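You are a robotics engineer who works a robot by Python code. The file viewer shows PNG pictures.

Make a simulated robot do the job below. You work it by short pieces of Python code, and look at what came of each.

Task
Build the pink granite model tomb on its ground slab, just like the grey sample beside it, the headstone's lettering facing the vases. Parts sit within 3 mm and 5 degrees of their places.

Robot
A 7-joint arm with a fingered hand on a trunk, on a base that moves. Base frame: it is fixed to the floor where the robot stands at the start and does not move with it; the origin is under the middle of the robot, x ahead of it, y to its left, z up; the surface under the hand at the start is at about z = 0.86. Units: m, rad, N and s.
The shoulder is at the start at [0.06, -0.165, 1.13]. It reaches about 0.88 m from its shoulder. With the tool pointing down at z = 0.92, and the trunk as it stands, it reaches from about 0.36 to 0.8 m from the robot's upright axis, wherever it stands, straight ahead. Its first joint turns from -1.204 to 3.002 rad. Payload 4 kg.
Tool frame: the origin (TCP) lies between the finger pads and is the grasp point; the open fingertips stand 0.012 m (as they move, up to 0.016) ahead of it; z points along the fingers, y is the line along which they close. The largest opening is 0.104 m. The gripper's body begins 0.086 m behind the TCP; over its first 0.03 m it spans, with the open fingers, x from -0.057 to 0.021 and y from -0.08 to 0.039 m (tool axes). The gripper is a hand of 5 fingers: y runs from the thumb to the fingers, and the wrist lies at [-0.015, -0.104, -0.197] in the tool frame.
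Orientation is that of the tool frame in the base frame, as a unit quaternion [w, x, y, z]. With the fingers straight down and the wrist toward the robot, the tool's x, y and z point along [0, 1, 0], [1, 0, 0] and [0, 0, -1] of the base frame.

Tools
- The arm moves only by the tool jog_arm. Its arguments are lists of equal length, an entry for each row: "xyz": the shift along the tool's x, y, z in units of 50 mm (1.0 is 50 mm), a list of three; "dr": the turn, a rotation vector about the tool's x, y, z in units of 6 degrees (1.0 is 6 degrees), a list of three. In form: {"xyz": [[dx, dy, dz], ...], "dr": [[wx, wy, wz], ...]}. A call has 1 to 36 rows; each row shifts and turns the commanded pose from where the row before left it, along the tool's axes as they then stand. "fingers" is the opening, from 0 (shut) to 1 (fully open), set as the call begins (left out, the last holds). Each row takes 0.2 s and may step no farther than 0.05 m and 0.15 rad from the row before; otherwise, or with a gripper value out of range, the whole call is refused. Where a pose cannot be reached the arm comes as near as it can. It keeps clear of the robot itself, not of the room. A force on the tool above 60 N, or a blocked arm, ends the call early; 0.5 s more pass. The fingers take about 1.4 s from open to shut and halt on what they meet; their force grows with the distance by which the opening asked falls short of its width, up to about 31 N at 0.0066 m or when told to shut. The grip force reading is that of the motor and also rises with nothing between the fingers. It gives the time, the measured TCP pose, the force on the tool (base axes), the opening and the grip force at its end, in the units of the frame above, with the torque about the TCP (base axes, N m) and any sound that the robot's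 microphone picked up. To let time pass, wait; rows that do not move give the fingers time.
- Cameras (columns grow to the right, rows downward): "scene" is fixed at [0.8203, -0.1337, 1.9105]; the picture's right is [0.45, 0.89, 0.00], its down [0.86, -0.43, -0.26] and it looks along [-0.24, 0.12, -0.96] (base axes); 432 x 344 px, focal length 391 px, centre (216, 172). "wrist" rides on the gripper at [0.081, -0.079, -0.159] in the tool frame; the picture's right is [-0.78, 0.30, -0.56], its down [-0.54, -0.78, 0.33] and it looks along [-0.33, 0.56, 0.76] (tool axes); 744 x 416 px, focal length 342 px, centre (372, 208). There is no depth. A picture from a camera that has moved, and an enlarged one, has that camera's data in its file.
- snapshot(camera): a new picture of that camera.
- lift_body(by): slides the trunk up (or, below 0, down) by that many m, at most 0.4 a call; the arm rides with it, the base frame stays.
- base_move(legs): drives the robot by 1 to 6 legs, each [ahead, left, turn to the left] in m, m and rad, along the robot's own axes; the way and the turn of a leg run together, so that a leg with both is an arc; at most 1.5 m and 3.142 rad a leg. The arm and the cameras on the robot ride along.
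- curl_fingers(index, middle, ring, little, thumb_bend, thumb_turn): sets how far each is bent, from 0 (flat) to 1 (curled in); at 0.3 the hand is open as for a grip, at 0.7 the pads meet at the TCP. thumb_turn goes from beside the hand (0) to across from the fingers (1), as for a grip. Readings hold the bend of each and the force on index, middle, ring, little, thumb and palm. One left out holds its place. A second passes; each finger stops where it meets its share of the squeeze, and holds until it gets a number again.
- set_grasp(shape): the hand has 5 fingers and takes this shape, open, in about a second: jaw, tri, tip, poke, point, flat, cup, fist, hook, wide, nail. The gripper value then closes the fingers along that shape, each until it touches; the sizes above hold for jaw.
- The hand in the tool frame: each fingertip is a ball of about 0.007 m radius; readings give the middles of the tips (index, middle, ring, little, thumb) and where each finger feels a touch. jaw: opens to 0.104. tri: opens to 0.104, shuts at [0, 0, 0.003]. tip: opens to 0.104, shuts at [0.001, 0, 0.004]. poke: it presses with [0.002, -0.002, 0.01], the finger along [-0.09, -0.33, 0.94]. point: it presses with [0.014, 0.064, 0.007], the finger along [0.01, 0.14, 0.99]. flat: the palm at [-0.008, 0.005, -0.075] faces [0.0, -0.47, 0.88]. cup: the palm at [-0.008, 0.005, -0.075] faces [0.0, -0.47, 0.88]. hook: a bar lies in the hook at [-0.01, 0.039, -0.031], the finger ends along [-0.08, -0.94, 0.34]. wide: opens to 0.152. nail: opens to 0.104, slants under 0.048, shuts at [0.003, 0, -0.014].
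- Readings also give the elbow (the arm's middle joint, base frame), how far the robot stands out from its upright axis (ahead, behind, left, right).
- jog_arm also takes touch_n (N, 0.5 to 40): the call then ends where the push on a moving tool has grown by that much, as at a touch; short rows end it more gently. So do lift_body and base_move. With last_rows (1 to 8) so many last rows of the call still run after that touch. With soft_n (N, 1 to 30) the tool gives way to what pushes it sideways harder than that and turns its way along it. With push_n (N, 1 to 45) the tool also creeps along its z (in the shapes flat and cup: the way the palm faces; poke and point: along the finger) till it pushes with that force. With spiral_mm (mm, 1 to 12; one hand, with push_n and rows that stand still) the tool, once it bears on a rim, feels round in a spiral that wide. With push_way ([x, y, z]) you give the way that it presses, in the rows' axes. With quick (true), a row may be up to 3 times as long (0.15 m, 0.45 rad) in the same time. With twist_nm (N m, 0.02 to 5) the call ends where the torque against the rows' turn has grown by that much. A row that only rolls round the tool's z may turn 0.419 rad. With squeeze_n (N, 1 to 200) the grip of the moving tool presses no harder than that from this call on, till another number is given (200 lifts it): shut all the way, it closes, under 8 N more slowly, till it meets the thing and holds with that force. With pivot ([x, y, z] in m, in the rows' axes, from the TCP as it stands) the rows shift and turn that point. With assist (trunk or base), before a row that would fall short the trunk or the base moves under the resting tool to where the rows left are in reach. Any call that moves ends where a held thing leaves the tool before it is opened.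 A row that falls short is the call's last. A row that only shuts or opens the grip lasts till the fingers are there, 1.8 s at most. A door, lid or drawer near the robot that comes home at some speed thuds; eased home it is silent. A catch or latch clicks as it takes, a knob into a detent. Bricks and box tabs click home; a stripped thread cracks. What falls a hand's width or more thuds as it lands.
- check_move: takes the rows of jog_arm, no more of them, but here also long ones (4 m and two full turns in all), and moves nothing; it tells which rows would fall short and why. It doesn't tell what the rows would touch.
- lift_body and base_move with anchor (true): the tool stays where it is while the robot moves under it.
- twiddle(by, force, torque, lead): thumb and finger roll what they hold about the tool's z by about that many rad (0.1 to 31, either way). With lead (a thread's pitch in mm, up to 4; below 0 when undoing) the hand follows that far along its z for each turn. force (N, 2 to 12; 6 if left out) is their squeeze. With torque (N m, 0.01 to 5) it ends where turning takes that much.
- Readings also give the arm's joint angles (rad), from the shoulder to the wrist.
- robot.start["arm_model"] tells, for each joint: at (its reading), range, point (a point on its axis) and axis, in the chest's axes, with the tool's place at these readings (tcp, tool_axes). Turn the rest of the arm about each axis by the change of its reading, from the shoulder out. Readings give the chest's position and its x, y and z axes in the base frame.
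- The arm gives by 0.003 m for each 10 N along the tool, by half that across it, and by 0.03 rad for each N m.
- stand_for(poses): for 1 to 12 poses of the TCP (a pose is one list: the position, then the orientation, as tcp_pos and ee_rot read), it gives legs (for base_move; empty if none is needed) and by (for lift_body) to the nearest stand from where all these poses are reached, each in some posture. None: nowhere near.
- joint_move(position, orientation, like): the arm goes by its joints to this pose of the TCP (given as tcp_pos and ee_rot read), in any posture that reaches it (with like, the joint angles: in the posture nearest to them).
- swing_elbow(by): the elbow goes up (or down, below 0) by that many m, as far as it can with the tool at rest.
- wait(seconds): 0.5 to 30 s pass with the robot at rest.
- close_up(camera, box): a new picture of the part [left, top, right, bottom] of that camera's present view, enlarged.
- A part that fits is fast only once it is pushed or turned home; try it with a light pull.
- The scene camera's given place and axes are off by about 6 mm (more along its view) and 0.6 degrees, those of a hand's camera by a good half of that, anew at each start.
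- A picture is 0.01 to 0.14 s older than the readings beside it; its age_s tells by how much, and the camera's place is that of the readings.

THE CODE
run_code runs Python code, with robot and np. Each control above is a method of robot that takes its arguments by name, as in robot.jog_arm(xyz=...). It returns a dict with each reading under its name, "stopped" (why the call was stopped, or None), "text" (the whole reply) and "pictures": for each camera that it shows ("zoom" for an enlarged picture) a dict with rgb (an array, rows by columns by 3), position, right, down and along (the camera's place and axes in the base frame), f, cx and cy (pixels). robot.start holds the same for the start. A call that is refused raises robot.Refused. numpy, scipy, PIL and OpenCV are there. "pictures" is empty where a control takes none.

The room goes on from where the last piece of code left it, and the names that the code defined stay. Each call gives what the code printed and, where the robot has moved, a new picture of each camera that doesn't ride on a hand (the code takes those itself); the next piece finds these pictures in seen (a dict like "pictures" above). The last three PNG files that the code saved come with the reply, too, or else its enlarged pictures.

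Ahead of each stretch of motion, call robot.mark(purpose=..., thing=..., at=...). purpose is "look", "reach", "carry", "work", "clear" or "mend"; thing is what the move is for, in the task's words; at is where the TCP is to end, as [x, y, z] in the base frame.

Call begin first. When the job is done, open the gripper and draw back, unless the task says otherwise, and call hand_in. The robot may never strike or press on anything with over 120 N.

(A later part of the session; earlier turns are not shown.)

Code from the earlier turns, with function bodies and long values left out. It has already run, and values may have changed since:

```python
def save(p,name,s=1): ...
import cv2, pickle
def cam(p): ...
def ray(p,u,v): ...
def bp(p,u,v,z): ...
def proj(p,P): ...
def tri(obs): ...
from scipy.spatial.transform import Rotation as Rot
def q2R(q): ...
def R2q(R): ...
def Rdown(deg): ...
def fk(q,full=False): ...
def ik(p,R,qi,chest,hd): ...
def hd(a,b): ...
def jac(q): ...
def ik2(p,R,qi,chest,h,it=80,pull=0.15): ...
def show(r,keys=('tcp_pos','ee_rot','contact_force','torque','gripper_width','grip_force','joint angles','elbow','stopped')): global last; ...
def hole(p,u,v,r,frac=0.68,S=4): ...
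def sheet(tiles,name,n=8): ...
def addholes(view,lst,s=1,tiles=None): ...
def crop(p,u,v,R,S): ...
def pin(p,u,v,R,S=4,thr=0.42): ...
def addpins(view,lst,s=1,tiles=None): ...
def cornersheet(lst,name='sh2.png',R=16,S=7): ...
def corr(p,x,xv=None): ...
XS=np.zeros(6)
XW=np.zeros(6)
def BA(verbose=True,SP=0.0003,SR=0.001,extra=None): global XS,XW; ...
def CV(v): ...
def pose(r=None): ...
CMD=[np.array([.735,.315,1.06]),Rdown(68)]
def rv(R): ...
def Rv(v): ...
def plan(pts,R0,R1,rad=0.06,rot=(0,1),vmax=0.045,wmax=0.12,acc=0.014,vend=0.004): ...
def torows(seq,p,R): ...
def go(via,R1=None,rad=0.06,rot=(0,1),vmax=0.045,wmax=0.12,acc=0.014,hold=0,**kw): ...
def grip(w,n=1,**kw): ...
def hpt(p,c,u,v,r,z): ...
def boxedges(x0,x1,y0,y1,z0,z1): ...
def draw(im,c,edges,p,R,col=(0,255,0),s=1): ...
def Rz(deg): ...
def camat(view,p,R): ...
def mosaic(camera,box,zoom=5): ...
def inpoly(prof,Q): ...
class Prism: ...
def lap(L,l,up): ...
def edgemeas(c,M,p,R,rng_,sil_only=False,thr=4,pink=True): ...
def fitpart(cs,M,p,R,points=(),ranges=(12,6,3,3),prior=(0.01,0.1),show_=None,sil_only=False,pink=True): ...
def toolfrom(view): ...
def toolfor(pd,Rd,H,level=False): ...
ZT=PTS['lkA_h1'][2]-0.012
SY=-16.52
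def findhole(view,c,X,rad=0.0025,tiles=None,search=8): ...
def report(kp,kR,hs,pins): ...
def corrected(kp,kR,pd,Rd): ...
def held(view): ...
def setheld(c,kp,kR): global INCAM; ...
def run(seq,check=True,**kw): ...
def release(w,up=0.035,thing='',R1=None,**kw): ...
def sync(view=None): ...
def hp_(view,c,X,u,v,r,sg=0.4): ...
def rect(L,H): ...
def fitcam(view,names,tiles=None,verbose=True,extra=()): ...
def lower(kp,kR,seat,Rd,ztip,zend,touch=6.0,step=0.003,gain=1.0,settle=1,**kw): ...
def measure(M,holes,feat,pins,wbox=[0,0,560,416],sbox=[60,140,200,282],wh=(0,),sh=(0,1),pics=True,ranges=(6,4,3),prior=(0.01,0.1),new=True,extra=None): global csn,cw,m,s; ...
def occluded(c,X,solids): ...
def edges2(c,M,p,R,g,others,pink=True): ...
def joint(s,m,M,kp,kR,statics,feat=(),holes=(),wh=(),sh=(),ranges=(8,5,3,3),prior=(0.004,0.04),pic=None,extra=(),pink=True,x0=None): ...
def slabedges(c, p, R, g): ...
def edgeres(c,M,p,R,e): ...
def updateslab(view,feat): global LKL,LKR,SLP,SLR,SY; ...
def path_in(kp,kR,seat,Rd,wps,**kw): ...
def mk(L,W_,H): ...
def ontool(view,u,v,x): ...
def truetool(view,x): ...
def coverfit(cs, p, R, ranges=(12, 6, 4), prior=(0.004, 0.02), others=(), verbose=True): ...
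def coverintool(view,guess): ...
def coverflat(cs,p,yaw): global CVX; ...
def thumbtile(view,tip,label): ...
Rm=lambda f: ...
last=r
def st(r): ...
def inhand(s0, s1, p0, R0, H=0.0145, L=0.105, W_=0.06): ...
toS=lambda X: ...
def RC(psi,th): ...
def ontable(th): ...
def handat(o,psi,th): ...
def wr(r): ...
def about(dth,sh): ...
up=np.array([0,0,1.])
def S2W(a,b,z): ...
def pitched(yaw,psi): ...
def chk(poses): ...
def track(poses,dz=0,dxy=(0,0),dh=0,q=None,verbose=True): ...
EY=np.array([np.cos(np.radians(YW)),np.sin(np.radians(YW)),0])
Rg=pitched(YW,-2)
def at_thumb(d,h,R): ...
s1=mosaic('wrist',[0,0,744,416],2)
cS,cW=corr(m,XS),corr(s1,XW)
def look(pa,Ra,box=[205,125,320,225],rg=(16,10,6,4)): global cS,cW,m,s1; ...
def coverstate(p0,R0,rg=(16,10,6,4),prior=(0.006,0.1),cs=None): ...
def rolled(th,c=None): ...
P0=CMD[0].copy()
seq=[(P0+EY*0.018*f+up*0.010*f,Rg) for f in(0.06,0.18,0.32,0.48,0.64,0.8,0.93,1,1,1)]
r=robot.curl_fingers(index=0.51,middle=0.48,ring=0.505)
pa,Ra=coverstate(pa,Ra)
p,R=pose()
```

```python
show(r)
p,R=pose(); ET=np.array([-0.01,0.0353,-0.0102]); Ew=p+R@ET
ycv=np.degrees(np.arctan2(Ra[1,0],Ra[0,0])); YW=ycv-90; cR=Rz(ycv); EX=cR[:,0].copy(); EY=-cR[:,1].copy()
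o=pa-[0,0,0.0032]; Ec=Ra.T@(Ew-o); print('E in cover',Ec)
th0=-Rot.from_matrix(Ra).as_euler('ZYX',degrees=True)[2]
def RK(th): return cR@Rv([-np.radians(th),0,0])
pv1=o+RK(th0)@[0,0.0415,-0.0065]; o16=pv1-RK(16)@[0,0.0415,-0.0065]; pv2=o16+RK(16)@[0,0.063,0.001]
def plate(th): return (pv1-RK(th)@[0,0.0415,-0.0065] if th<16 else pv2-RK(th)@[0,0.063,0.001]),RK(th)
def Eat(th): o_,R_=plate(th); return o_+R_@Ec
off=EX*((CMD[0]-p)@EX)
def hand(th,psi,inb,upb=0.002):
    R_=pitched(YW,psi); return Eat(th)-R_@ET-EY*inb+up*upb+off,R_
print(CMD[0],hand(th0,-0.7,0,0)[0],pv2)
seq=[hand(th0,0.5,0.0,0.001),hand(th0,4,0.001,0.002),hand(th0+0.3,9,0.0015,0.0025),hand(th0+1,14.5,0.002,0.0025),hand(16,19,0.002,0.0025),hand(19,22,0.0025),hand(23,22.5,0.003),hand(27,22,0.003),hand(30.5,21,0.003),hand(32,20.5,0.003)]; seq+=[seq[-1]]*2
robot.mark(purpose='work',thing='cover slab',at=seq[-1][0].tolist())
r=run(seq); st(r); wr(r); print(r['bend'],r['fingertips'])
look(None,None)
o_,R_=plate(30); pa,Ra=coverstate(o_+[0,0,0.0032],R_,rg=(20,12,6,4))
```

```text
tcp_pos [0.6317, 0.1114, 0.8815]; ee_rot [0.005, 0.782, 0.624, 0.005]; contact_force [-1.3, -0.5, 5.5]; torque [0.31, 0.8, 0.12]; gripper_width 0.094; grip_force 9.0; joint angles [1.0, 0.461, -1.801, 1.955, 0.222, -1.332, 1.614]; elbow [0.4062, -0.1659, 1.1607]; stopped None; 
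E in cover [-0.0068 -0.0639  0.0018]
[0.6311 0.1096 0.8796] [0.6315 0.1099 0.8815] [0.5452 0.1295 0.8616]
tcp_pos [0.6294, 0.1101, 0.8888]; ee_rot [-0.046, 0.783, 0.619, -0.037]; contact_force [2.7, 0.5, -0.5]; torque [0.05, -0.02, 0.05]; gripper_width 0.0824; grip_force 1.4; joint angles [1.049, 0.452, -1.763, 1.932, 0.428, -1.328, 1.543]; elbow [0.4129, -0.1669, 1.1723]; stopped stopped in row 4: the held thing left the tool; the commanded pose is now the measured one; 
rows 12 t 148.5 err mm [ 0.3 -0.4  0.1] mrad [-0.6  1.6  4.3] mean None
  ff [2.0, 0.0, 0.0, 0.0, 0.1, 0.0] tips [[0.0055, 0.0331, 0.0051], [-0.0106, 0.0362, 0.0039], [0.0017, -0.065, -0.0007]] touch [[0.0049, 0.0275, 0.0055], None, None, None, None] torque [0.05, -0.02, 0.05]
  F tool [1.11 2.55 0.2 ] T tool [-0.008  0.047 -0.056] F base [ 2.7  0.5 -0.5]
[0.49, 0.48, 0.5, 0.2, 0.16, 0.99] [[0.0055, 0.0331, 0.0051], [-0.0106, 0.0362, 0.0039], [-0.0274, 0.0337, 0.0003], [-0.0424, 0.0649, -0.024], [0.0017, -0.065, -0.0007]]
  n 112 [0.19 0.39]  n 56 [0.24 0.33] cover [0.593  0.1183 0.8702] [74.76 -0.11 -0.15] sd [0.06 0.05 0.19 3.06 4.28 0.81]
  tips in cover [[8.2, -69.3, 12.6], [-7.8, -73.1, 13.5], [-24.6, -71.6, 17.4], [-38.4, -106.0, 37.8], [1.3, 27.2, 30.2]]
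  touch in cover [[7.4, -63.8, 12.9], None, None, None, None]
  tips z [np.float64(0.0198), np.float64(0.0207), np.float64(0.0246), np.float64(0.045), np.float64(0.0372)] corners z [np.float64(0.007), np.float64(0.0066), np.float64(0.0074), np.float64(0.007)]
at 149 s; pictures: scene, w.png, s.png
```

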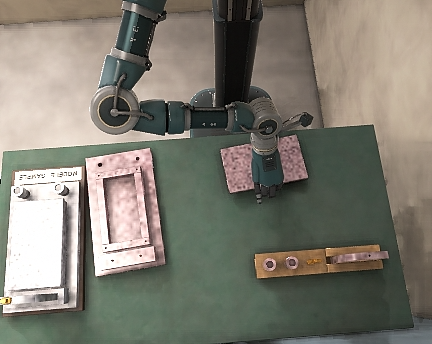

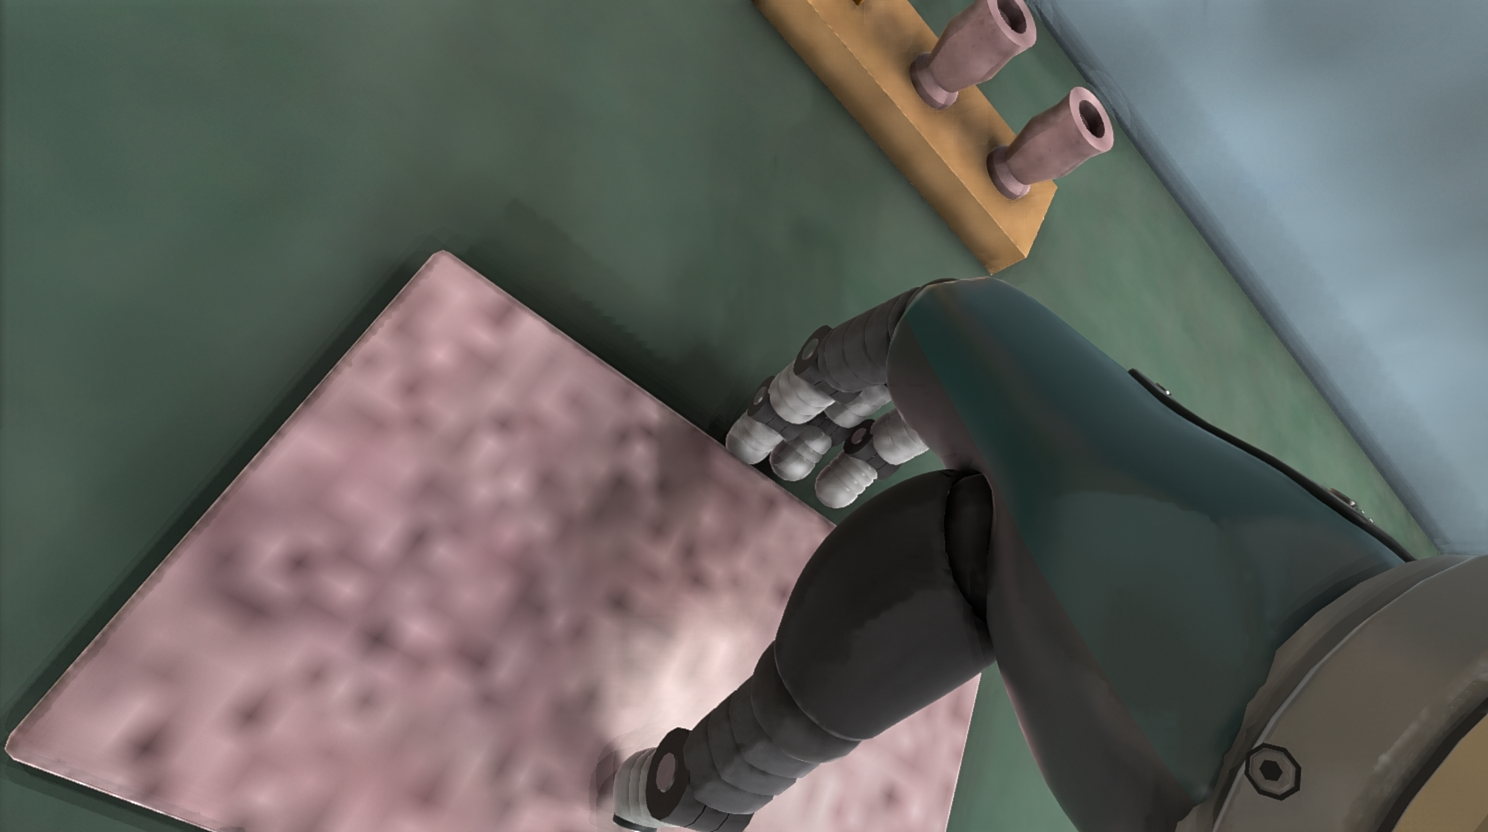

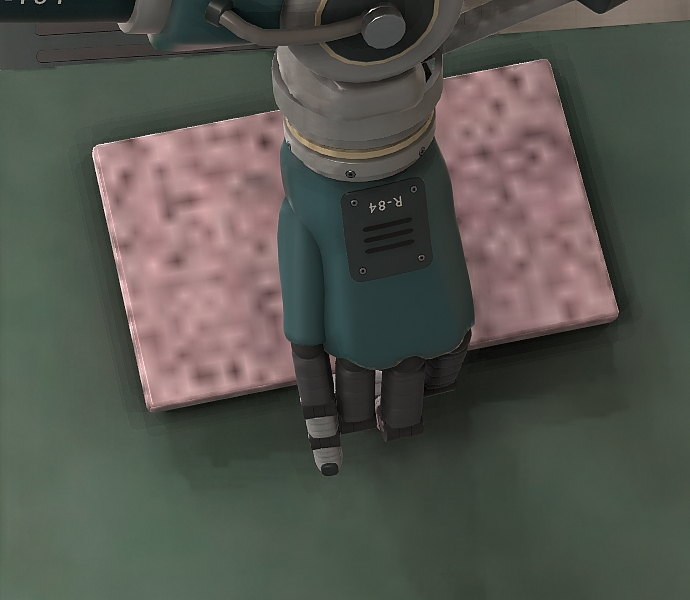

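```python
cp,cR=coverflat([cS],pa,74.8); ycv=np.degrees(np.arctan2(cR[1,0],cR[0,0]))
p,R=pose(); p2,R2=toolfrom(s1); CMD[0]=(p+p2)/2; CMD[1]=Rv(rv(R2@R.T)/2)@R
qc=np.array(last['joint angles']); chest=np.array(last['chest position']); hh=last['robot x, y, heading'][2]
# table's near edge, measured
mt=mosaic('scene',[140,115,300,160],6); save(mt,'s.png'); ct=corr(mt,XS)
g=mt['rgb'].astype(float); gr=(g[...,1]-g[...,0])/(g.sum(2)+1); gr=cv2.GaussianBlur(gr,(0,0),1.5)
E_=[]
for u in range(20,g.shape[1]-20,20):
    col=gr[:,u]; 
    for v in range(len(col)-30,10,-1):
        if col[v+5:v+25].min()>0.05 and col[v]<0.03: E_.append(toS(bp(ct,u,v,ZT))[:2]); break
E_=np.array(E_); print(E_.round(3).tolist())
print('cover',toS(cp),ycv-SY,'chest',toS(chest))
```

```text
n 113 [0.12 0.27] cover [0.5929 0.1182 0.87  ] [74.83 -0.   -0.  ] sd [0.08 0.08 0.1  0.3  0.3  1.07]
[[-0.189, 0.072], [-0.261, 0.09], [-0.187, 0.091], [-0.186, 0.1], [-0.186, 0.11], [-0.182, 0.157], [-0.174, 0.233], [-0.17, 0.28], [-0.206, 0.345], [-0.11, 0.375], [-0.1, 0.382], [-0.093, 0.39], [-0.149, 0.499]]
cover [-0.0607  0.3922  0.87  ] 91.61378629142912 chest [-0.4443  0.3951  1.3298]
at 149 s; pictures: s.png
```

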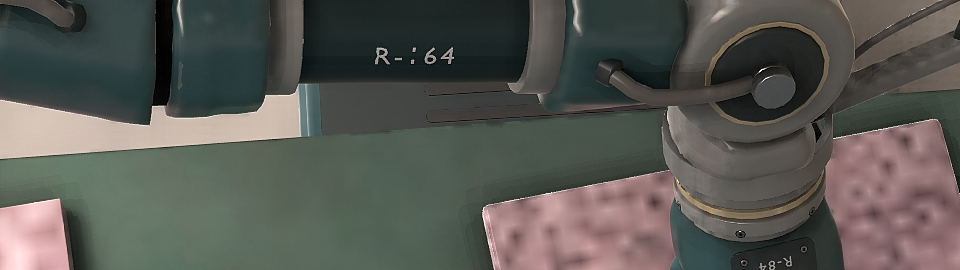

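```python
aedge=lambda b:-0.189+(b-0.072)*0.093
def duckpath(b,yawturn,al=20):
    ac=aedge(b)+0.071; af=ac-0.109+0.014; ap=ac+0.109; L=0.204; P=[]
    P.append((np.r_[cp[:2],0.868],Rdown(ycv-90)))
    P.append((S2W(ac,b,0.868),Rdown(yawturn)))
    P.append((S2W(ac-0.02,b,0.95),Rdown(yawturn)))
    P.append((S2W(af-0.05,b,0.93),pitched(SY,-55)))
    P.append((S2W(af,b,0.874),pitched(SY,-90+al)))
    for th in(30,60,82): P.append((S2W(ap-L*np.cos(np.radians(th)),b,0.874+L*np.sin(np.radians(th))),pitched(SY,-90+max(th+al*(1-th/82),th))))
    P.append((S2W(0.03,b-0.05,1.125),pitched(SY,-4)))
    P.append((S2W(0.08,0,1.11),pitched(SY,-4)))
    for th in(60,30,0): P.append((S2W(0.08-L*np.cos(np.radians(th)),0,0.917+L*np.sin(np.radians(th))),pitched(SY,-90+th+al*(1-th/82))))
    P.append((S2W(-0.17,0,0.917),pitched(SY,-90+al)))
    return P
for b,yt,dz in((0.24,SY-93,0),(0.24,SY+87,0),(0.22,SY-93,0.07)):
    print(b,yt,dz); track(duckpath(b,yt),dz)
```

```text
0.24 -109.77932875219835 0
    [0.593 0.118 0.868] [ 0.89  0.49 -1.78  2.01  0.13 -1.41  1.64] err 0.0 elbow [ 0.38 -0.16  1.13]
    [ 0.509 -0.015  0.868] [-0.12 -0.16 -0.34  1.92 -0.87 -1.92  1.57] err 0.0308 elbow [0.22 0.12 1.  ]
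    [ 0.49 -0.01  0.95] [-0.16 -0.35 -0.31  2.15 -1.13 -1.96  1.26] err 0.0 elbow [0.23 0.18 1.01]
    [0.37  0.026 0.93 ] [-0.53  0.96 -1.13  2.05 -1.92 -1.37  2.15] err 0.0 elbow [ 0.02 -0.15  1.14]
    [0.418 0.012 0.874] [-0.28  0.75 -1.2   1.61 -2.06 -1.53  2.39] err 0.0 elbow [ 0.07 -0.11  1.08]
    [0.444 0.004 0.976] [-0.32  1.06 -1.14  2.33 -1.52 -1.22  1.89] err 0.0 elbow [ 0.06 -0.19  1.16]
    [ 0.516 -0.018  1.051] [ 0.05  1.1  -0.84  2.48 -0.31 -1.29  1.26] err 0.1093 elbow [ 0.12 -0.22  1.17]
    [ 0.586 -0.039  1.076] [ 0.55  0.87 -0.76  2.45  0.44 -1.55  0.99] err 0.0583 elbow [ 0.24 -0.22  1.14]
    [ 0.621 -0.102  1.125] [ 0.81  0.96 -0.73  2.25  0.78 -1.5   0.87] err 0.0 elbow [ 0.26 -0.25  1.2 ]
    [ 0.614 -0.298  1.11 ] [ 0.76  1.24 -0.68  1.8   1.12 -1.05  0.37] err 0.0 elbow [ 0.18 -0.27  1.25]
    [ 0.517 -0.268  1.094] [ 0.7   1.78 -1.18  2.2   0.02 -0.34  1.59] err 0.0 elbow [ 0.06 -0.24  1.38]
    [ 0.445 -0.247  1.019] [ 0.86  1.7  -1.96  2.1  -1.48 -0.98  2.71] err 0.0 elbow [ 0.06 -0.24  1.34]
    [ 0.419 -0.239  0.917] [ 0.29  1.2  -1.71  1.5  -1.66 -1.68  2.86] err 0.0 elbow [ 0.13 -0.24  1.19]
    [ 0.375 -0.226  0.917] [ 0.12  1.22 -1.62  1.52 -1.72 -1.75  2.85] err 0.0 elbow [ 0.11 -0.23  1.2 ]
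0.24 70.22067124780165 0
    [0.593 0.118 0.868] [ 0.89  0.49 -1.78  2.01  0.13 -1.41  1.64] err 0.0 elbow [ 0.38 -0.16  1.13]
    [ 0.509 -0.015  0.868] [ 1.14  1.02 -1.9   1.89  1.76 -0.55 -1.08] err 0.0 elbow [ 0.27 -0.27  1.24]
    [ 0.49 -0.01  0.95] [ 1.13  1.18 -1.7   2.12  1.66 -0.73 -0.9 ] err 0.0 elbow [ 0.22 -0.27  1.27]
    [0.37  0.026 0.93 ] [-1.12 -0.05  0.06  2.05 -0.27  0.73  0.25] err 0.0126 elbow [-0.05  0.19  1.16]
    [0.418 0.012 0.874] [-0.8   0.    0.01  1.61 -0.12  1.07  0.1 ] err 0.0 elbow [0.   0.15 1.08]
    [0.444 0.004 0.976] [-1.04  0.09 -0.04  2.33 -0.05  0.18  0.06] err 0.0 elbow [-0.05  0.14  1.14]
    [ 0.516 -0.018  1.051] [-0.51  0.19 -0.12  2.48 -0.04 -1.08  0.16] err 0.1106 elbow [0.06 0.06 1.03]
    [ 0.586 -0.039  1.076] [ 0.17  0.2  -0.2   2.45  0.13 -1.78  0.23] err 0.0553 elbow [ 0.26 -0.03  1.  ]
    [ 0.621 -0.102  1.125] [ 0.47  0.41 -0.17  2.25  0.44 -1.87  0.35] err 0.0 elbow [ 0.31 -0.13  1.06]
    [ 0.614 -0.298  1.11 ] [ 0.47  0.89 -0.1   1.8   0.9  -1.39  0.15] err 0.0 elbow [ 0.22 -0.23  1.15]
    [ 0.517 -0.268  1.094] [-0.37  0.81  0.52  2.2   0.92 -0.91  0.07] err 0.0 elbow [ 0.06 -0.15  1.11]
    [ 0.445 -0.247  1.019] [-0.67  0.34  0.61  2.1   1.81 -0.44 -1.21] err 0.0 elbow [-0.    0.02  1.07]
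    [ 0.419 -0.239  0.917] [-0.27 -0.1   0.94  1.5   2.19 -1.23 -2.02] err 0.0 elbow [0.15 0.11 1.  ]
    [ 0.375 -0.226  0.917] [-0.31 -0.13  1.03  1.52  2.19 -1.33 -1.99] err 0.0 elbow [0.14 0.12 1.  ]
0.22 -109.77932875219835 0.07
    [0.593 0.118 0.868] [ 0.77  0.45 -1.79  1.82  0.02 -1.27  1.66] err 0.0 elbow [ 0.36 -0.14  1.17]
    [ 0.502 -0.034  0.868] [-0.01  0.18 -0.58  1.75 -0.44 -1.94  1.98] err 0.0 elbow [0.21 0.01 1.06]
    [ 0.482 -0.028  0.95 ] [-0.18 -0.14 -0.31  2.03 -0.87 -1.93  1.51] err 0.0 elbow [0.2  0.12 1.07]
    [0.363 0.008 0.93 ] [-0.48  0.87 -1.12  1.77 -1.95 -1.39  2.34] err 0.0 elbow [ 0.03 -0.13  1.19]
    [ 0.411 -0.007  0.874] [-0.22  0.62 -1.23  1.26 -2.06 -1.62  2.59] err 0.0 elbow [ 0.09 -0.09  1.12]
    [ 0.437 -0.015  0.976] [-0.28  1.01 -1.17  2.08 -1.59 -1.22  2.1 ] err 0.0 elbow [ 0.06 -0.18  1.21]
    [ 0.508 -0.036  1.051] [-0.    1.13 -0.96  2.48 -0.52 -1.1   1.45] err 0.0002 elbow [ 0.11 -0.22  1.24]
    [ 0.579 -0.057  1.076] [ 0.44  0.98 -0.88  2.36  0.29 -1.29  1.06] err 0.0 elbow [ 0.2  -0.23  1.22]
    [ 0.616 -0.121  1.125] [ 0.67  1.04 -0.81  2.2   0.66 -1.28  0.88] err 0.0 elbow [ 0.22 -0.25  1.26]
    [ 0.614 -0.298  1.11 ] [ 0.68  1.23 -0.78  1.76  1.03 -0.88  0.41] err 0.0 elbow [ 0.18 -0.27  1.31]
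    [ 0.517 -0.268  1.094] [ 0.32  1.67 -1.    2.11 -0.49 -0.41  2.02] err 0.0 elbow [ 0.09 -0.25  1.42]
    [ 0.445 -0.247  1.019] [ 0.17  1.5  -1.38  1.9  -1.5  -1.1   2.74] err 0.0 elbow [ 0.09 -0.26  1.36]
    [ 0.419 -0.239  0.917] [ 0.05  0.98 -1.38  1.18 -1.79 -1.62  2.97] err 0.0047 elbow [ 0.12 -0.2   1.2 ]
    [ 0.375 -0.226  0.917] [-0.04  1.   -1.37  1.19 -1.81 -1.7   2.97] err 0.0024 elbow [ 0.1  -0.19  1.2 ]
at 149 s; pictures: none, as the robot has not moved
```

```python
def chk(poses,dz=0,short=True):
    seq=[(p_-[0,0,dz],R_) for p_,R_ in poses]
    xyz,dr=torows(seq,*CMD); t=robot.check_move(xyz=xyz,dr=dr)['text']; print(len(seq),t.split('\nfingertips')[0] if short else t)
def duckpath(b,yawturn,al=20,fw=0.03,yw=SY):
    ac=aedge(b)+0.071; af=ac-0.109+0.014; ap=ac+0.109; L=0.204; P=[]
    P.append((np.r_[cp[:2],0.868],Rdown(ycv-90)))
    P.append((S2W(ac+0.04,(b+0.39)/2,0.868),Rdown((yawturn+ycv-90)/2)))
    P.append((S2W(ac,b,0.868),Rdown(yawturn)))
    P.append((S2W(ac,b,0.92),Rdown(yawturn)))
    P.append((S2W(ac-0.05,b,0.95),pitched((yawturn+yw)/2,-15)))
    P.append((S2W(af-0.05,b,0.92),pitched(yw,-45)))
    P.append((S2W(af-0.03,b,0.874),pitched(yw,-90+al)))
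    P.append((S2W(af,b,0.874),pitched(yw,-90+al)))
    for th in(20,40,60,80): P.append((S2W(ap+fw*th/80-L*np.cos(np.radians(th)),b,0.874+L*np.sin(np.radians(th))),pitched(yw,-90+th+al*(1-th/82))))
    P.append((S2W(0.04,b-0.05,1.125),pitched(SY,-6)))
    P.append((S2W(0.06,0,1.11),pitched(SY,-8)))
    for th in(60,45,30,15,0): P.append((S2W(0.08-L*np.cos(np.radians(th)),0,0.917+L*np.sin(np.radians(th))),pitched(SY,-90+th+al*(1-th/82))))
    P.append((S2W(-0.17,0,0.917),pitched(SY,-90+al)))
    P.append((S2W(-0.105,0,0.917),pitched(SY,-90+al+10)))
    return P
for b in(0.24,0.20):
  for yt in(SY-93,SY+87):
    for dz in(0,0.08):
        print(b,round(yt),dz,end=' '); chk(duckpath(b,yt),dz)
```

```text
0.24 -110 0 21 would fall short: row 11, 12, 13, 14, 15 (row 11: joint 4 at its end (1 is at the shoulder); short by 0.068 m and 0.244 rad; another posture of the arm reaches the last pose; with assist the robot looks for a place from which the rows are in reach)
0.24 -110 0.08 21 every row is in reach
0.24 70 0 21 would fall short: row 11, 12, 13, 14, 15 (row 11: joint 4 at its end (1 is at the shoulder); short by 0.068 m and 0.244 rad; another posture of the arm reaches the last pose; with assist the robot looks for a place from which the rows are in reach)
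0.24 70 0.08 21 every row is in reach
0.2 -110 0 21 would fall short: row 11, 12, 13, 14 (row 11: joint 4 at its end (1 is at the shoulder); short by 0.066 m and 0.227 rad; another posture of the arm reaches the last pose; with assist the robot looks for a place from which the rows are in reach)
0.2 -110 0.08 21 every row is in reach
0.2 70 0 21 would fall short: row 11, 12, 13, 14 (row 11: joint 4 at its end (1 is at the shoulder); short by 0.065 m and 0.227 rad; another posture of the arm reaches the last pose; with assist the robot looks for a place from which the rows are in reach)
0.2 70 0.08 21 every row is in reach
at 149 s; pictures: scene
```

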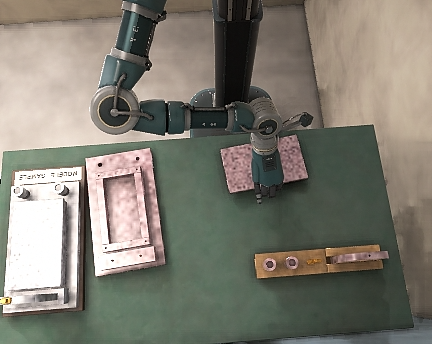

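```python
YW=ycv-90; Rg=pitched(YW,-0.7); EY=Rg[:,1]*[1,1,0]
tg=np.r_[cp[:2],0.8655]-0.0015*EY
robot.mark(purpose='mend',thing='cover slab',at=tg.tolist())
r=go([np.r_[tg[:2],0.886],tg],Rg,rad=0.012,rot=(0,0.7),fingers=1.0,vmax=0.03,hold=0); st(r)
p,R=pose(); print(cR.T@(p-cp))
```

```text
tcp_pos [0.5921, 0.1209, 0.865]; ee_rot [0.008, 0.793, 0.609, 0.006]; contact_force [0.1, -0.5, 1.1]; torque [0.0, 0.01, -0.01]; gripper_width 0.151; grip_force 0.0; joint angles [0.922, 0.468, -1.843, 2.016, 0.11, -1.419, 1.7]; elbow [0.3894, -0.1604, 1.1372]; stopped None; 
rows 4 t 149.8 err mm [ 0.6  2.3 -0.5] mrad [-2.2 -7.5  3.7] mean None
  ff [0.0, 0.1, 0.1, 0.0, 0.1, 0.1] tips [[0.0057, 0.0837, -0.0134], [-0.0115, 0.0831, -0.013], [0.001, -0.0846, -0.0144]] touch None torque [0.0, 0.01, -0.01]
[ 0.0024  0.0015 -0.005 ]
at 150 s; pictures: scene
```

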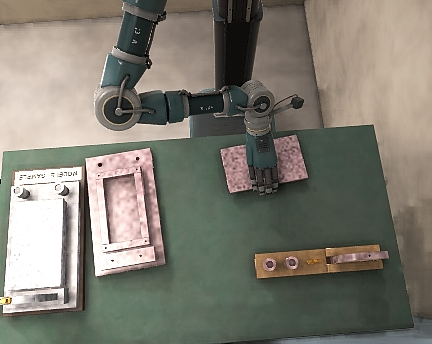

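```python
sync()
r=run([(CMD[0]+[0,0,0.0003],Rg)]*2,fingers=0.68,squeeze_n=24); st(r); wr(r)
p,R=pose(); dp=CMD[0]-np.r_[cp[:2],CMD[0][2]]
turn=SY+180-ycv; bC=0.235; cT=S2W(aedge(bC)+0.071,bC,CMD[0][2]); tg=cT+Rz(turn)@dp
if r['finger forces'][4]>10 and r['gripper_width']>0.118:
    robot.mark(purpose='carry',thing='cover slab',at=tg.tolist())
    r=go([tg],Rz(turn)@Rg,wmax=0.11,acc=0.004); st(r); wr(r)
m=mosaic('scene',[150,105,270,215],6); save(m,'s.png'); s1=mosaic('wrist',[0,0,744,416],2); save(s1,'w.png'); cS,cW=corr(m,XS),corr(s1,XW)
```

```text
tcp_pos [0.5936, 0.1185, 0.8648]; ee_rot [0.004, 0.793, 0.609, 0.005]; contact_force [2.5, 1.3, 1.5]; torque [-0.01, -0.04, 0.03]; gripper_width 0.1319; grip_force 24.0; joint angles [0.925, 0.471, -1.836, 2.014, 0.122, -1.41, 1.693]; elbow [0.3892, -0.1617, 1.1408]; stopped None; 
rows 2 t 150.7 err mm [ 1.5 -2.4 -0.5] mrad [ 2.9 -1.   3.7] mean None
  ff [4.8, 0.6, 2.3, 0.0, 4.5, 0.0] tips [[0.0055, 0.0711, -0.0044], [-0.0108, 0.0701, -0.0037], [0.0012, -0.0753, -0.007]] touch [[0.0069, 0.0635, -0.0146], [-0.011, 0.0638, -0.003], [-0.0285, 0.0636, -0.0109], None, [-0.0001, -0.0635, -0.0155]] torque [-0.01, -0.04, 0.03]
  F tool [ 1.91  2.1  -1.47] T tool [-0.041  0.001 -0.03 ] F base [2.5 1.3 1.5]
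at 151 s; pictures: scene, s.png, w.png
```

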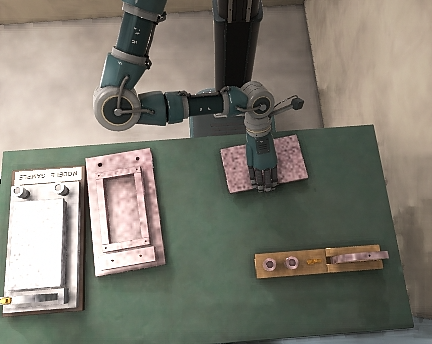

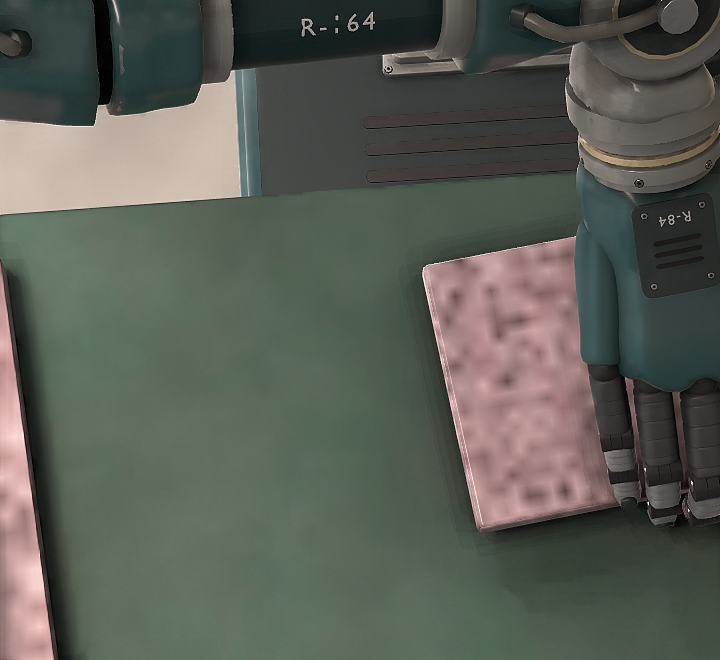

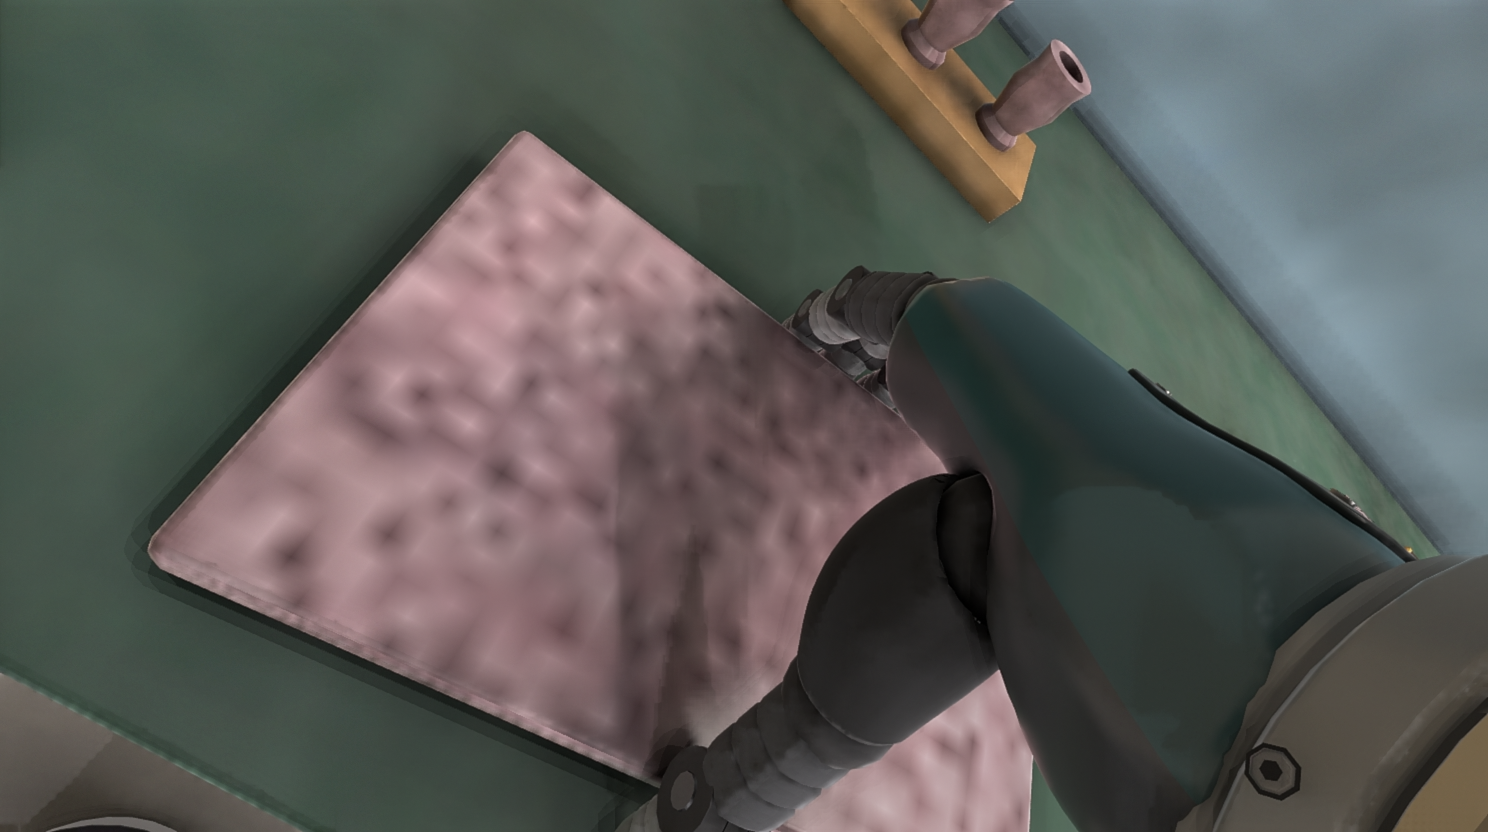

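```python
robot.mark(purpose='carry',thing='cover slab',at=tg.tolist())
r=go([tg],Rz(turn)@Rg,wmax=0.11,acc=0.004,fingers=0.66,squeeze_n=28); st(r); wr(r)
m=mosaic('scene',[150,105,270,215],6); save(m,'s.png'); s1=mosaic('wrist',[0,0,744,416],2); save(s1,'w.png'); cS,cW=corr(m,XS),corr(s1,XW)
```

```text
tcp_pos [0.5051, -0.0194, 0.8684]; ee_rot [-0.001, 0.15, 0.989, 0.01]; contact_force [4.2, 5.3, 5.9]; torque [-0.05, 0.07, -0.08]; gripper_width 0.1219; grip_force 28.2; joint angles [0.459, 0.99, -1.031, 1.874, 1.525, -0.948, -1.133]; elbow [0.1997, -0.2339, 1.1566]; stopped None; 
rows 24 t 157.6 err mm [0.6 1.5 3.1] mrad [ 8.4  2.6 -8.2] mean None
  ff [22.5, 8.9, 6.8, 0.0, 31.5, 0.1] tips [[0.0061, 0.069, -0.0034], [-0.0111, 0.0673, -0.0003], [-0.0012, -0.0714, -0.0038]] touch [[0.0073, 0.0639, -0.0116], [-0.0111, 0.0631, -0.0001], [-0.0283, 0.0639, -0.0085], None, [0.0, -0.0645, -0.0141]] torque [-0.05, 0.07, -0.08]
  F tool [-2.41  6.42 -5.79] T tool [0.068 0.05  0.081] F base [4.2 5.3 5.9]
at 158 s; pictures: scene, s.png, w.png
```

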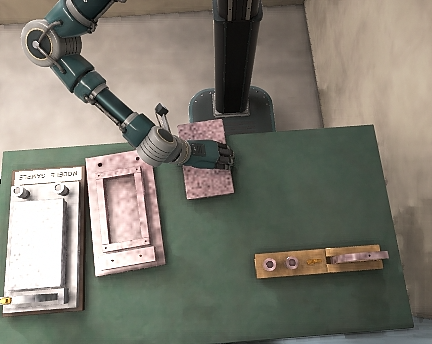

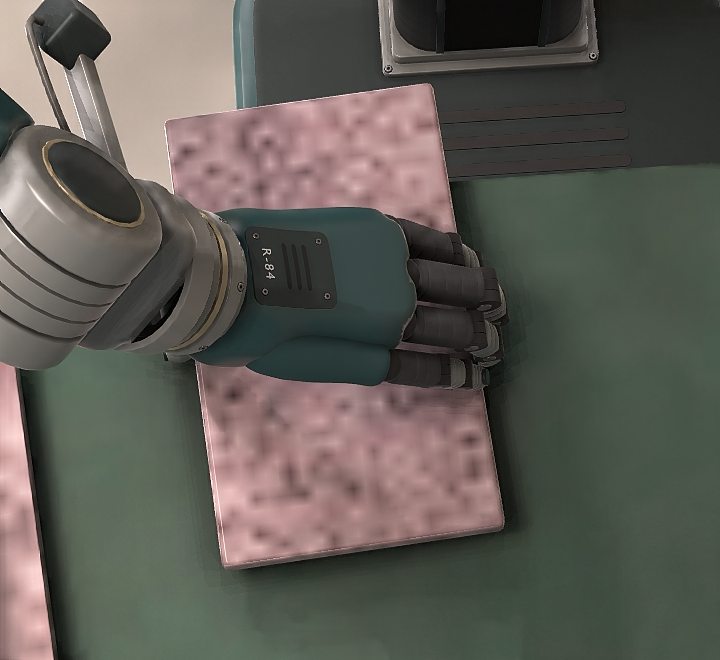

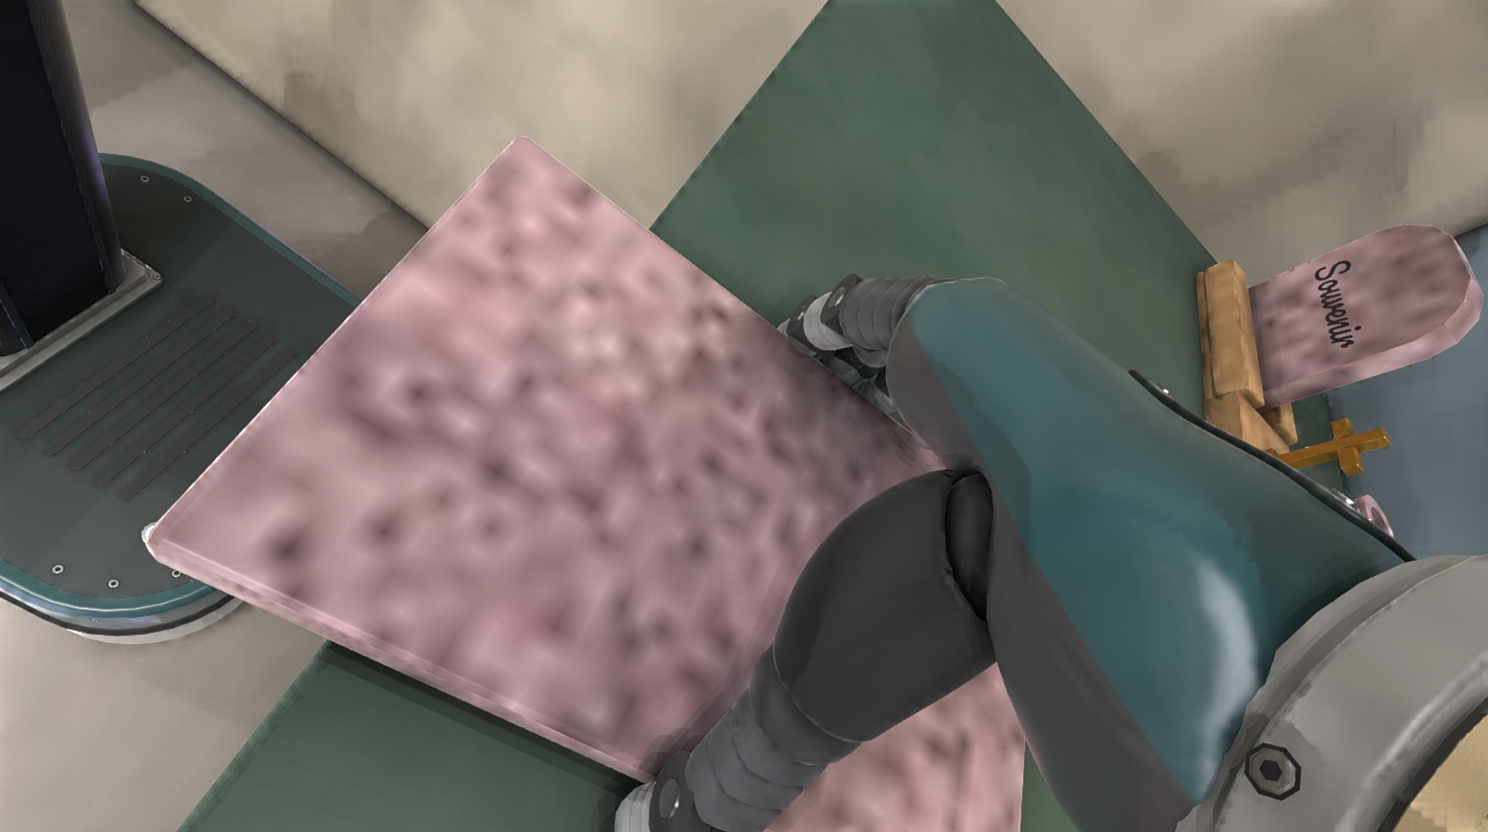

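```python
cp,cR=coverflat([cS],S2W(aedge(bC)+0.071,bC,0.87),SY+180); pa,Ra=coverstate(cp,cR,rg=(8,6,4))
ycv=np.degrees(np.arctan2(cR[1,0],cR[0,0])); print(toS(cp),ycv-180-SY,'overhang',aedge(toS(cp)[1])-(toS(cp)[0]-0.109))
qc=np.array(last['joint angles'])
def duck2(al,al2,fw=0.03):
    yw=ycv-180; ac,b=toS(cp)[:2]; af=ac-0.109+0.010; ap=ac+0.109; L=0.208; P=[]
    R0=CMD[1]; R1=pitched(yw,-90+al); w=rv(R0.T@R1)
    P.append((S2W(ac,b,0.95),R0))
    P.append((S2W(ac-0.04,b,0.97),R0@Rv(w*0.3)))
    P.append((S2W(ac-0.10,b,0.96),R0@Rv(w*0.6)))
    P.append((S2W(af-0.05,b,0.92),R0@Rv(w*0.9)))
    P.append((S2W(af-0.05,b,0.874),R1))
    P.append((S2W(af,b,0.874),R1))
    for th in(20,40,60,80): P.append((S2W(ap+fw*th/80-L*np.cos(np.radians(th)),b,0.874+L*np.sin(np.radians(th))),pitched(yw,-90+th+al*(1-th/160))))
    P.append((S2W(0.04,b-0.05,1.125),pitched(SY,-4)))
    P.append((S2W(0.06,0,1.11),pitched(SY,-6)))
    for th in(60,45,30,15,0): P.append((S2W(0.075-L*np.cos(np.radians(th)),0,0.917+L*np.sin(np.radians(th))),pitched(SY,-90+th+al2*(1-th/82))))
    P.append((S2W(-0.17,0,0.917),pitched(SY,-90+al2)))
    P.append((S2W(-0.105,0,0.917),pitched(SY,-90+al2+10)))
    return P
for al in(5,10,15):
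    for dz in(0.05,0.08): print(al,dz,end=' '); chk(duck2(al,al+3),dz)
track(duck2(10,13),0.08)
```

```text
n 118 [0.15 0.32] cover [ 0.5067 -0.0189  0.87  ] [161.85   0.    -0.  ] sd [0.09 0.08 0.1  0.3  0.3  1.17]
  n 114 [0.61 1.64]  n 62 [0.54 1.27] cover [ 0.5067 -0.0189  0.872 ] [161.84  -0.5    0.8 ] sd [0.11 0.17 0.62 8.94 4.64 1.38]
  tips in cover [[8.6, -67.7, 5.3], [-8.7, -66.4, 2.2], [-26.1, -67.4, 6.6], [-40.4, -58.1, 22.9], [-1.0, 72.5, 1.0]]
  touch in cover [[9.7, -62.3, 13.3], [-8.7, -62.2, 1.9], [-25.9, -63.0, 10.4], None, [0.4, 65.9, 11.6]]
  tips z [np.float64(0.0132), np.float64(0.01), np.float64(0.0142), np.float64(0.0304), np.float64(0.0108)] corners z [np.float64(0.0106), np.float64(0.0087), np.float64(0.0088), np.float64(0.0069)]
[-0.1037  0.2361  0.87  ] -1.3709124992129809 overhang 0.03892202575929804
5 0.05 19 would fall short: row 10, 11, 12, 13 (row 10: joint 4, 5 at its end (1 is at the shoulder); short by 0.065 m and 0.279 rad; another posture of the arm reaches the last pose; with assist the robot looks for a place from which the rows are in reach)
5 0.08 19 would fall short: row 10, 11, 12, 13 (row 10: joint 5 at its end (1 is at the shoulder); short by 0.057 m and 0.244 rad; another posture of the arm reaches the last pose; with assist the robot looks for a place from which the rows are in reach)
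10 0.05 19 would fall short: row 10, 11, 12, 13 (row 10: joint 4, 5 at its end (1 is at the shoulder); short by 0.074 m and 0.297 rad; another posture of the arm reaches the last pose; with assist the robot looks for a place from which the rows are in reach)
10 0.08 19 would fall short: row 10, 11, 12, 13 (row 10: joint 5 at its end (1 is at the shoulder); short by 0.067 m and 0.262 rad; another posture of the arm reaches the last pose; with assist the robot looks for a place from which the rows are in reach)
15 0.05 19 would fall short: row 9, 10, 11, 12, 13 (row 9: joint 4, 5 at its end (1 is at the shoulder); short by 0.016 m and 0.07 rad; another posture of the arm reaches the last pose; with assist the robot looks for a place from which the rows are in reach)
15 0.08 19 would fall short: row 10, 11, 12, 13 (row 10: joint 5 at its end (1 is at the shoulder); short by 0.076 m and 0.297 rad; another posture of the arm reaches the last pose; with assist the robot looks for a place from which the rows are in reach)
    [ 0.507 -0.019  0.95 ] [ 0.46  0.98 -1.02  1.87  1.52 -0.97 -1.14] err 0.0 elbow [ 0.2  -0.23  1.23]
    [ 0.468 -0.007  0.97 ] [-0.29  1.16 -0.58  2.08  2.02 -0.27 -1.74] err 0.0 elbow [ 0.07 -0.21  1.27]
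    [0.411 0.01  0.96 ] [-0.82  0.06  0.29  1.9   2.08 -1.01 -2.34] err 0.0 elbow [-0.01  0.13  1.16]
    [0.364 0.024 0.92 ] [-0.63 -0.34  0.63  1.37  2.35 -1.58 -2.65] err 0.0 elbow [0.09 0.22 1.14]
    [0.364 0.024 0.874] [-0.41 -0.33  0.81  0.93  2.36 -1.82 -2.74] err 0.0 elbow [0.15 0.19 1.1 ]
    [0.412 0.01  0.874] [-0.32 -0.35  0.84  0.95  2.3  -1.75 -2.73] err 0.0 elbow [0.17 0.19 1.1 ]
    [0.431 0.004 0.945] [-0.76 -0.37  0.37  1.72  2.41 -1.   -2.59] err 0.0042 elbow [0.07 0.25 1.16]
    [ 0.473 -0.009  1.008] [-0.89 -0.09  0.03  2.21  1.89 -0.17 -1.95] err 0.0 elbow [-0.    0.18  1.18]
    [ 0.533 -0.027  1.054] [-0.23  0.83 -0.62  2.44  2.73  1.05 -2.06] err 0.0 elbow [ 0.09 -0.15  1.17]
    [ 0.605 -0.049  1.079] [ 0.01  0.03 -0.12  2.3   2.83  1.56 -2.97] err 0.1207 elbow [0.23 0.04 1.07]
    [ 0.63  -0.108  1.125] [ 0.21  0.05  0.05  2.25  2.83  1.7  -2.97] err 0.1851 elbow [0.29 0.01 1.08]
    [ 0.595 -0.292  1.11 ] [ 0.13  0.37  0.4   2.18  2.83  1.5  -2.97] err 0.3513 elbow [ 0.22 -0.08  1.1 ]
    [ 0.51  -0.266  1.097] [-1.12  1.38  0.56  2.11  2.83  0.34 -1.52] err 0.3905 elbow [ 0.05 -0.23  1.37]
    [ 0.469 -0.254  1.064] [-0.83  0.83  0.35  2.05  2.02  0.04 -1.17] err 0.0 elbow [-0.02 -0.12  1.24]
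    [ 0.437 -0.244  1.021] [-0.5   0.08  0.68  1.84  1.99 -0.74 -1.67] err 0.0 elbow [0.07 0.08 1.11]
    [ 0.417 -0.238  0.971] [-0.3  -0.08  0.91  1.49  2.14 -1.17 -2.02] err 0.0 elbow [0.14 0.1  1.08]
    [ 0.411 -0.236  0.917] [-0.08 -0.01  1.09  0.96  2.18 -1.59 -2.29] err 0.0 elbow [0.19 0.05 1.07]
    [ 0.375 -0.226  0.917] [-0.12 -0.02  1.16  0.97  2.16 -1.66 -2.26] err 0.0 elbow [0.18 0.06 1.07]
    [ 0.437 -0.245  0.917] [-0.07 -0.09  1.11  1.17  1.98 -1.4  -2.15] err 0.0 elbow [0.21 0.08 1.07]
at 158 s; pictures: scene
```

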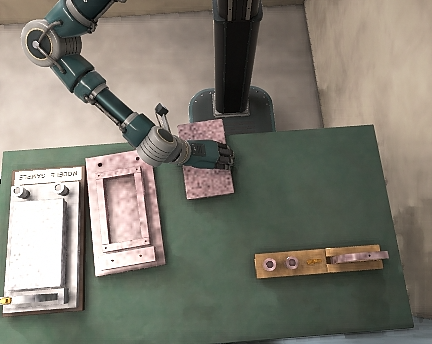

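```python
def approach(al,k):
    yw=ycv-180; ac,b=toS(cp)[:2]; af=ac-0.109+0.010; y0=np.degrees(np.arctan2(CMD[1][1,1],CMD[1][0,1])); P=[(S2W(ac,b,0.95),CMD[1])]
    for t in(0.2,0.4,0.6,0.8,1.0):
        fy=min(1,t/k); fy=1-(1-fy)**1.3; fp=t**2
        P.append((S2W(ac+(af-0.05-ac)*min(1,t*1.15)**1.3,b,0.95-0.076*max(0,(t-0.55)/0.45)**1.5),pitched(y0+(yw-y0)*fy,(-90+al)*fp)))
    return P
for al in(8,14):
  for k in(0.6,0.75,0.9,1.0):
    print(al,k,end=' '); chk(approach(al,k)+duck2(al,al+3)[5:],0.08)
track(approach(10,0.75)+duck2(10,13)[5:],0.08)
```

```text
8 0.6 20 every row is in reach
8 0.75 20 every row is in reach
8 0.9 20 every row is in reach
8 1.0 20 every row is in reach
14 0.6 20 every row is in reach
14 0.75 20 every row is in reach
14 0.9 20 every row is in reach
14 1.0 20 every row is in reach
    [ 0.507 -0.019  0.95 ] [ 0.46  0.98 -1.02  1.87  1.52 -0.97 -1.14] err 0.0 elbow [ 0.2  -0.23  1.23]
    [ 0.486 -0.013  0.95 ] [ 0.21  1.12 -0.95  2.08  1.1  -0.59 -0.43] err 0.0 elbow [ 0.14 -0.23  1.25]
    [ 0.455 -0.003  0.95 ] [-0.45  1.02 -0.5   2.22  0.19 -0.41  0.41] err 0.0 elbow [ 0.05 -0.18  1.24]
    [0.419 0.008 0.947] [-0.94  0.37 -0.1   2.17 -0.37 -0.05  0.52] err 0.0 elbow [-0.06  0.04  1.21]
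    [0.379 0.02  0.919] [-0.96 -0.08  0.08  1.76 -0.28  0.76  0.23] err 0.0 elbow [-0.02  0.19  1.2 ]
    [0.364 0.024 0.874] [-0.55  0.02 -0.01  0.93 -0.05  1.66  0.03] err 0.0 elbow [0.07 0.12 1.11]
    [0.412 0.01  0.874] [-0.48  0.03 -0.06  0.95 -0.02  1.57  0.01] err 0.0 elbow [0.08 0.11 1.1 ]
    [0.431 0.004 0.945] [-0.83  0.1  -0.09  1.72  0.08  0.83 -0.06] err 0.0 elbow [-0.01  0.12  1.17]
    [ 0.473 -0.009  1.008] [-0.88  0.07 -0.06  2.21  0.14  0.06 -0.13] err 0.0 elbow [-0.02  0.14  1.18]
    [ 0.533 -0.027  1.054] [-0.53  0.02 -0.07  2.43  0.01 -0.84 -0.02] err 0.0 elbow [0.07 0.11 1.11]
    [ 0.605 -0.049  1.079] [ 0.04  0.1  -0.15  2.26  0.03 -1.55  0.12] err 0.0 elbow [0.23 0.02 1.07]
    [ 0.63  -0.108  1.125] [ 0.26  0.27 -0.09  2.16  0.27 -1.66  0.15] err 0.0 elbow [ 0.28 -0.06  1.1 ]
    [ 0.595 -0.292  1.11 ] [ 0.21  0.66  0.13  1.83  0.73 -1.32 -0.03] err 0.0 elbow [ 0.2  -0.16  1.16]
    [ 0.51  -0.266  1.097] [-0.36  0.53  0.48  2.11  0.91 -0.83 -0.26] err 0.0 elbow [ 0.07 -0.07  1.13]
    [ 0.469 -0.254  1.064] [-0.6   0.42  0.52  2.05  1.41 -0.44 -0.83] err 0.0 elbow [ 0.01 -0.01  1.15]
    [ 0.437 -0.244  1.021] [-0.48  0.06  0.7   1.84  1.97 -0.76 -1.65] err 0.0 elbow [0.07 0.08 1.1 ]
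    [ 0.417 -0.238  0.971] [-0.29 -0.08  0.91  1.49  2.13 -1.17 -2.01] err 0.0 elbow [0.14 0.1  1.08]
    [ 0.411 -0.236  0.917] [-0.08 -0.01  1.09  0.96  2.17 -1.59 -2.29] err 0.0 elbow [0.19 0.05 1.07]
    [ 0.375 -0.226  0.917] [-0.12 -0.02  1.16  0.97  2.16 -1.66 -2.26] err 0.0 elbow [0.18 0.06 1.07]
    [ 0.437 -0.245  0.917] [-0.07 -0.09  1.11  1.17  1.97 -1.4  -2.15] err 0.0 elbow [0.21 0.08 1.07]
at 158 s; pictures: scene
```

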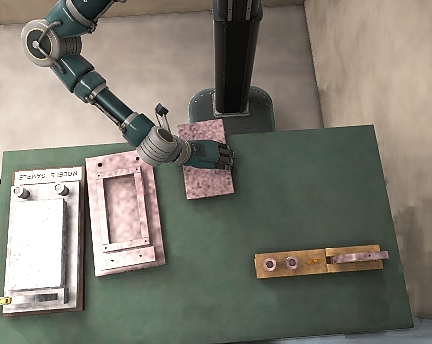

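```python
z=robot.close_up(camera='wrist',box=[0,40,150,220])['pictures']['zoom']; save(z,'z.png')
mt=mosaic('scene',[185,0,290,135],6); save(mt,'s.png'); ct=corr(mt,XS); print(z['rgb'].shape,z['f'])
```

```text
(416, 744, 3) 791.0
at 158 s; pictures: z.png, s.png
```

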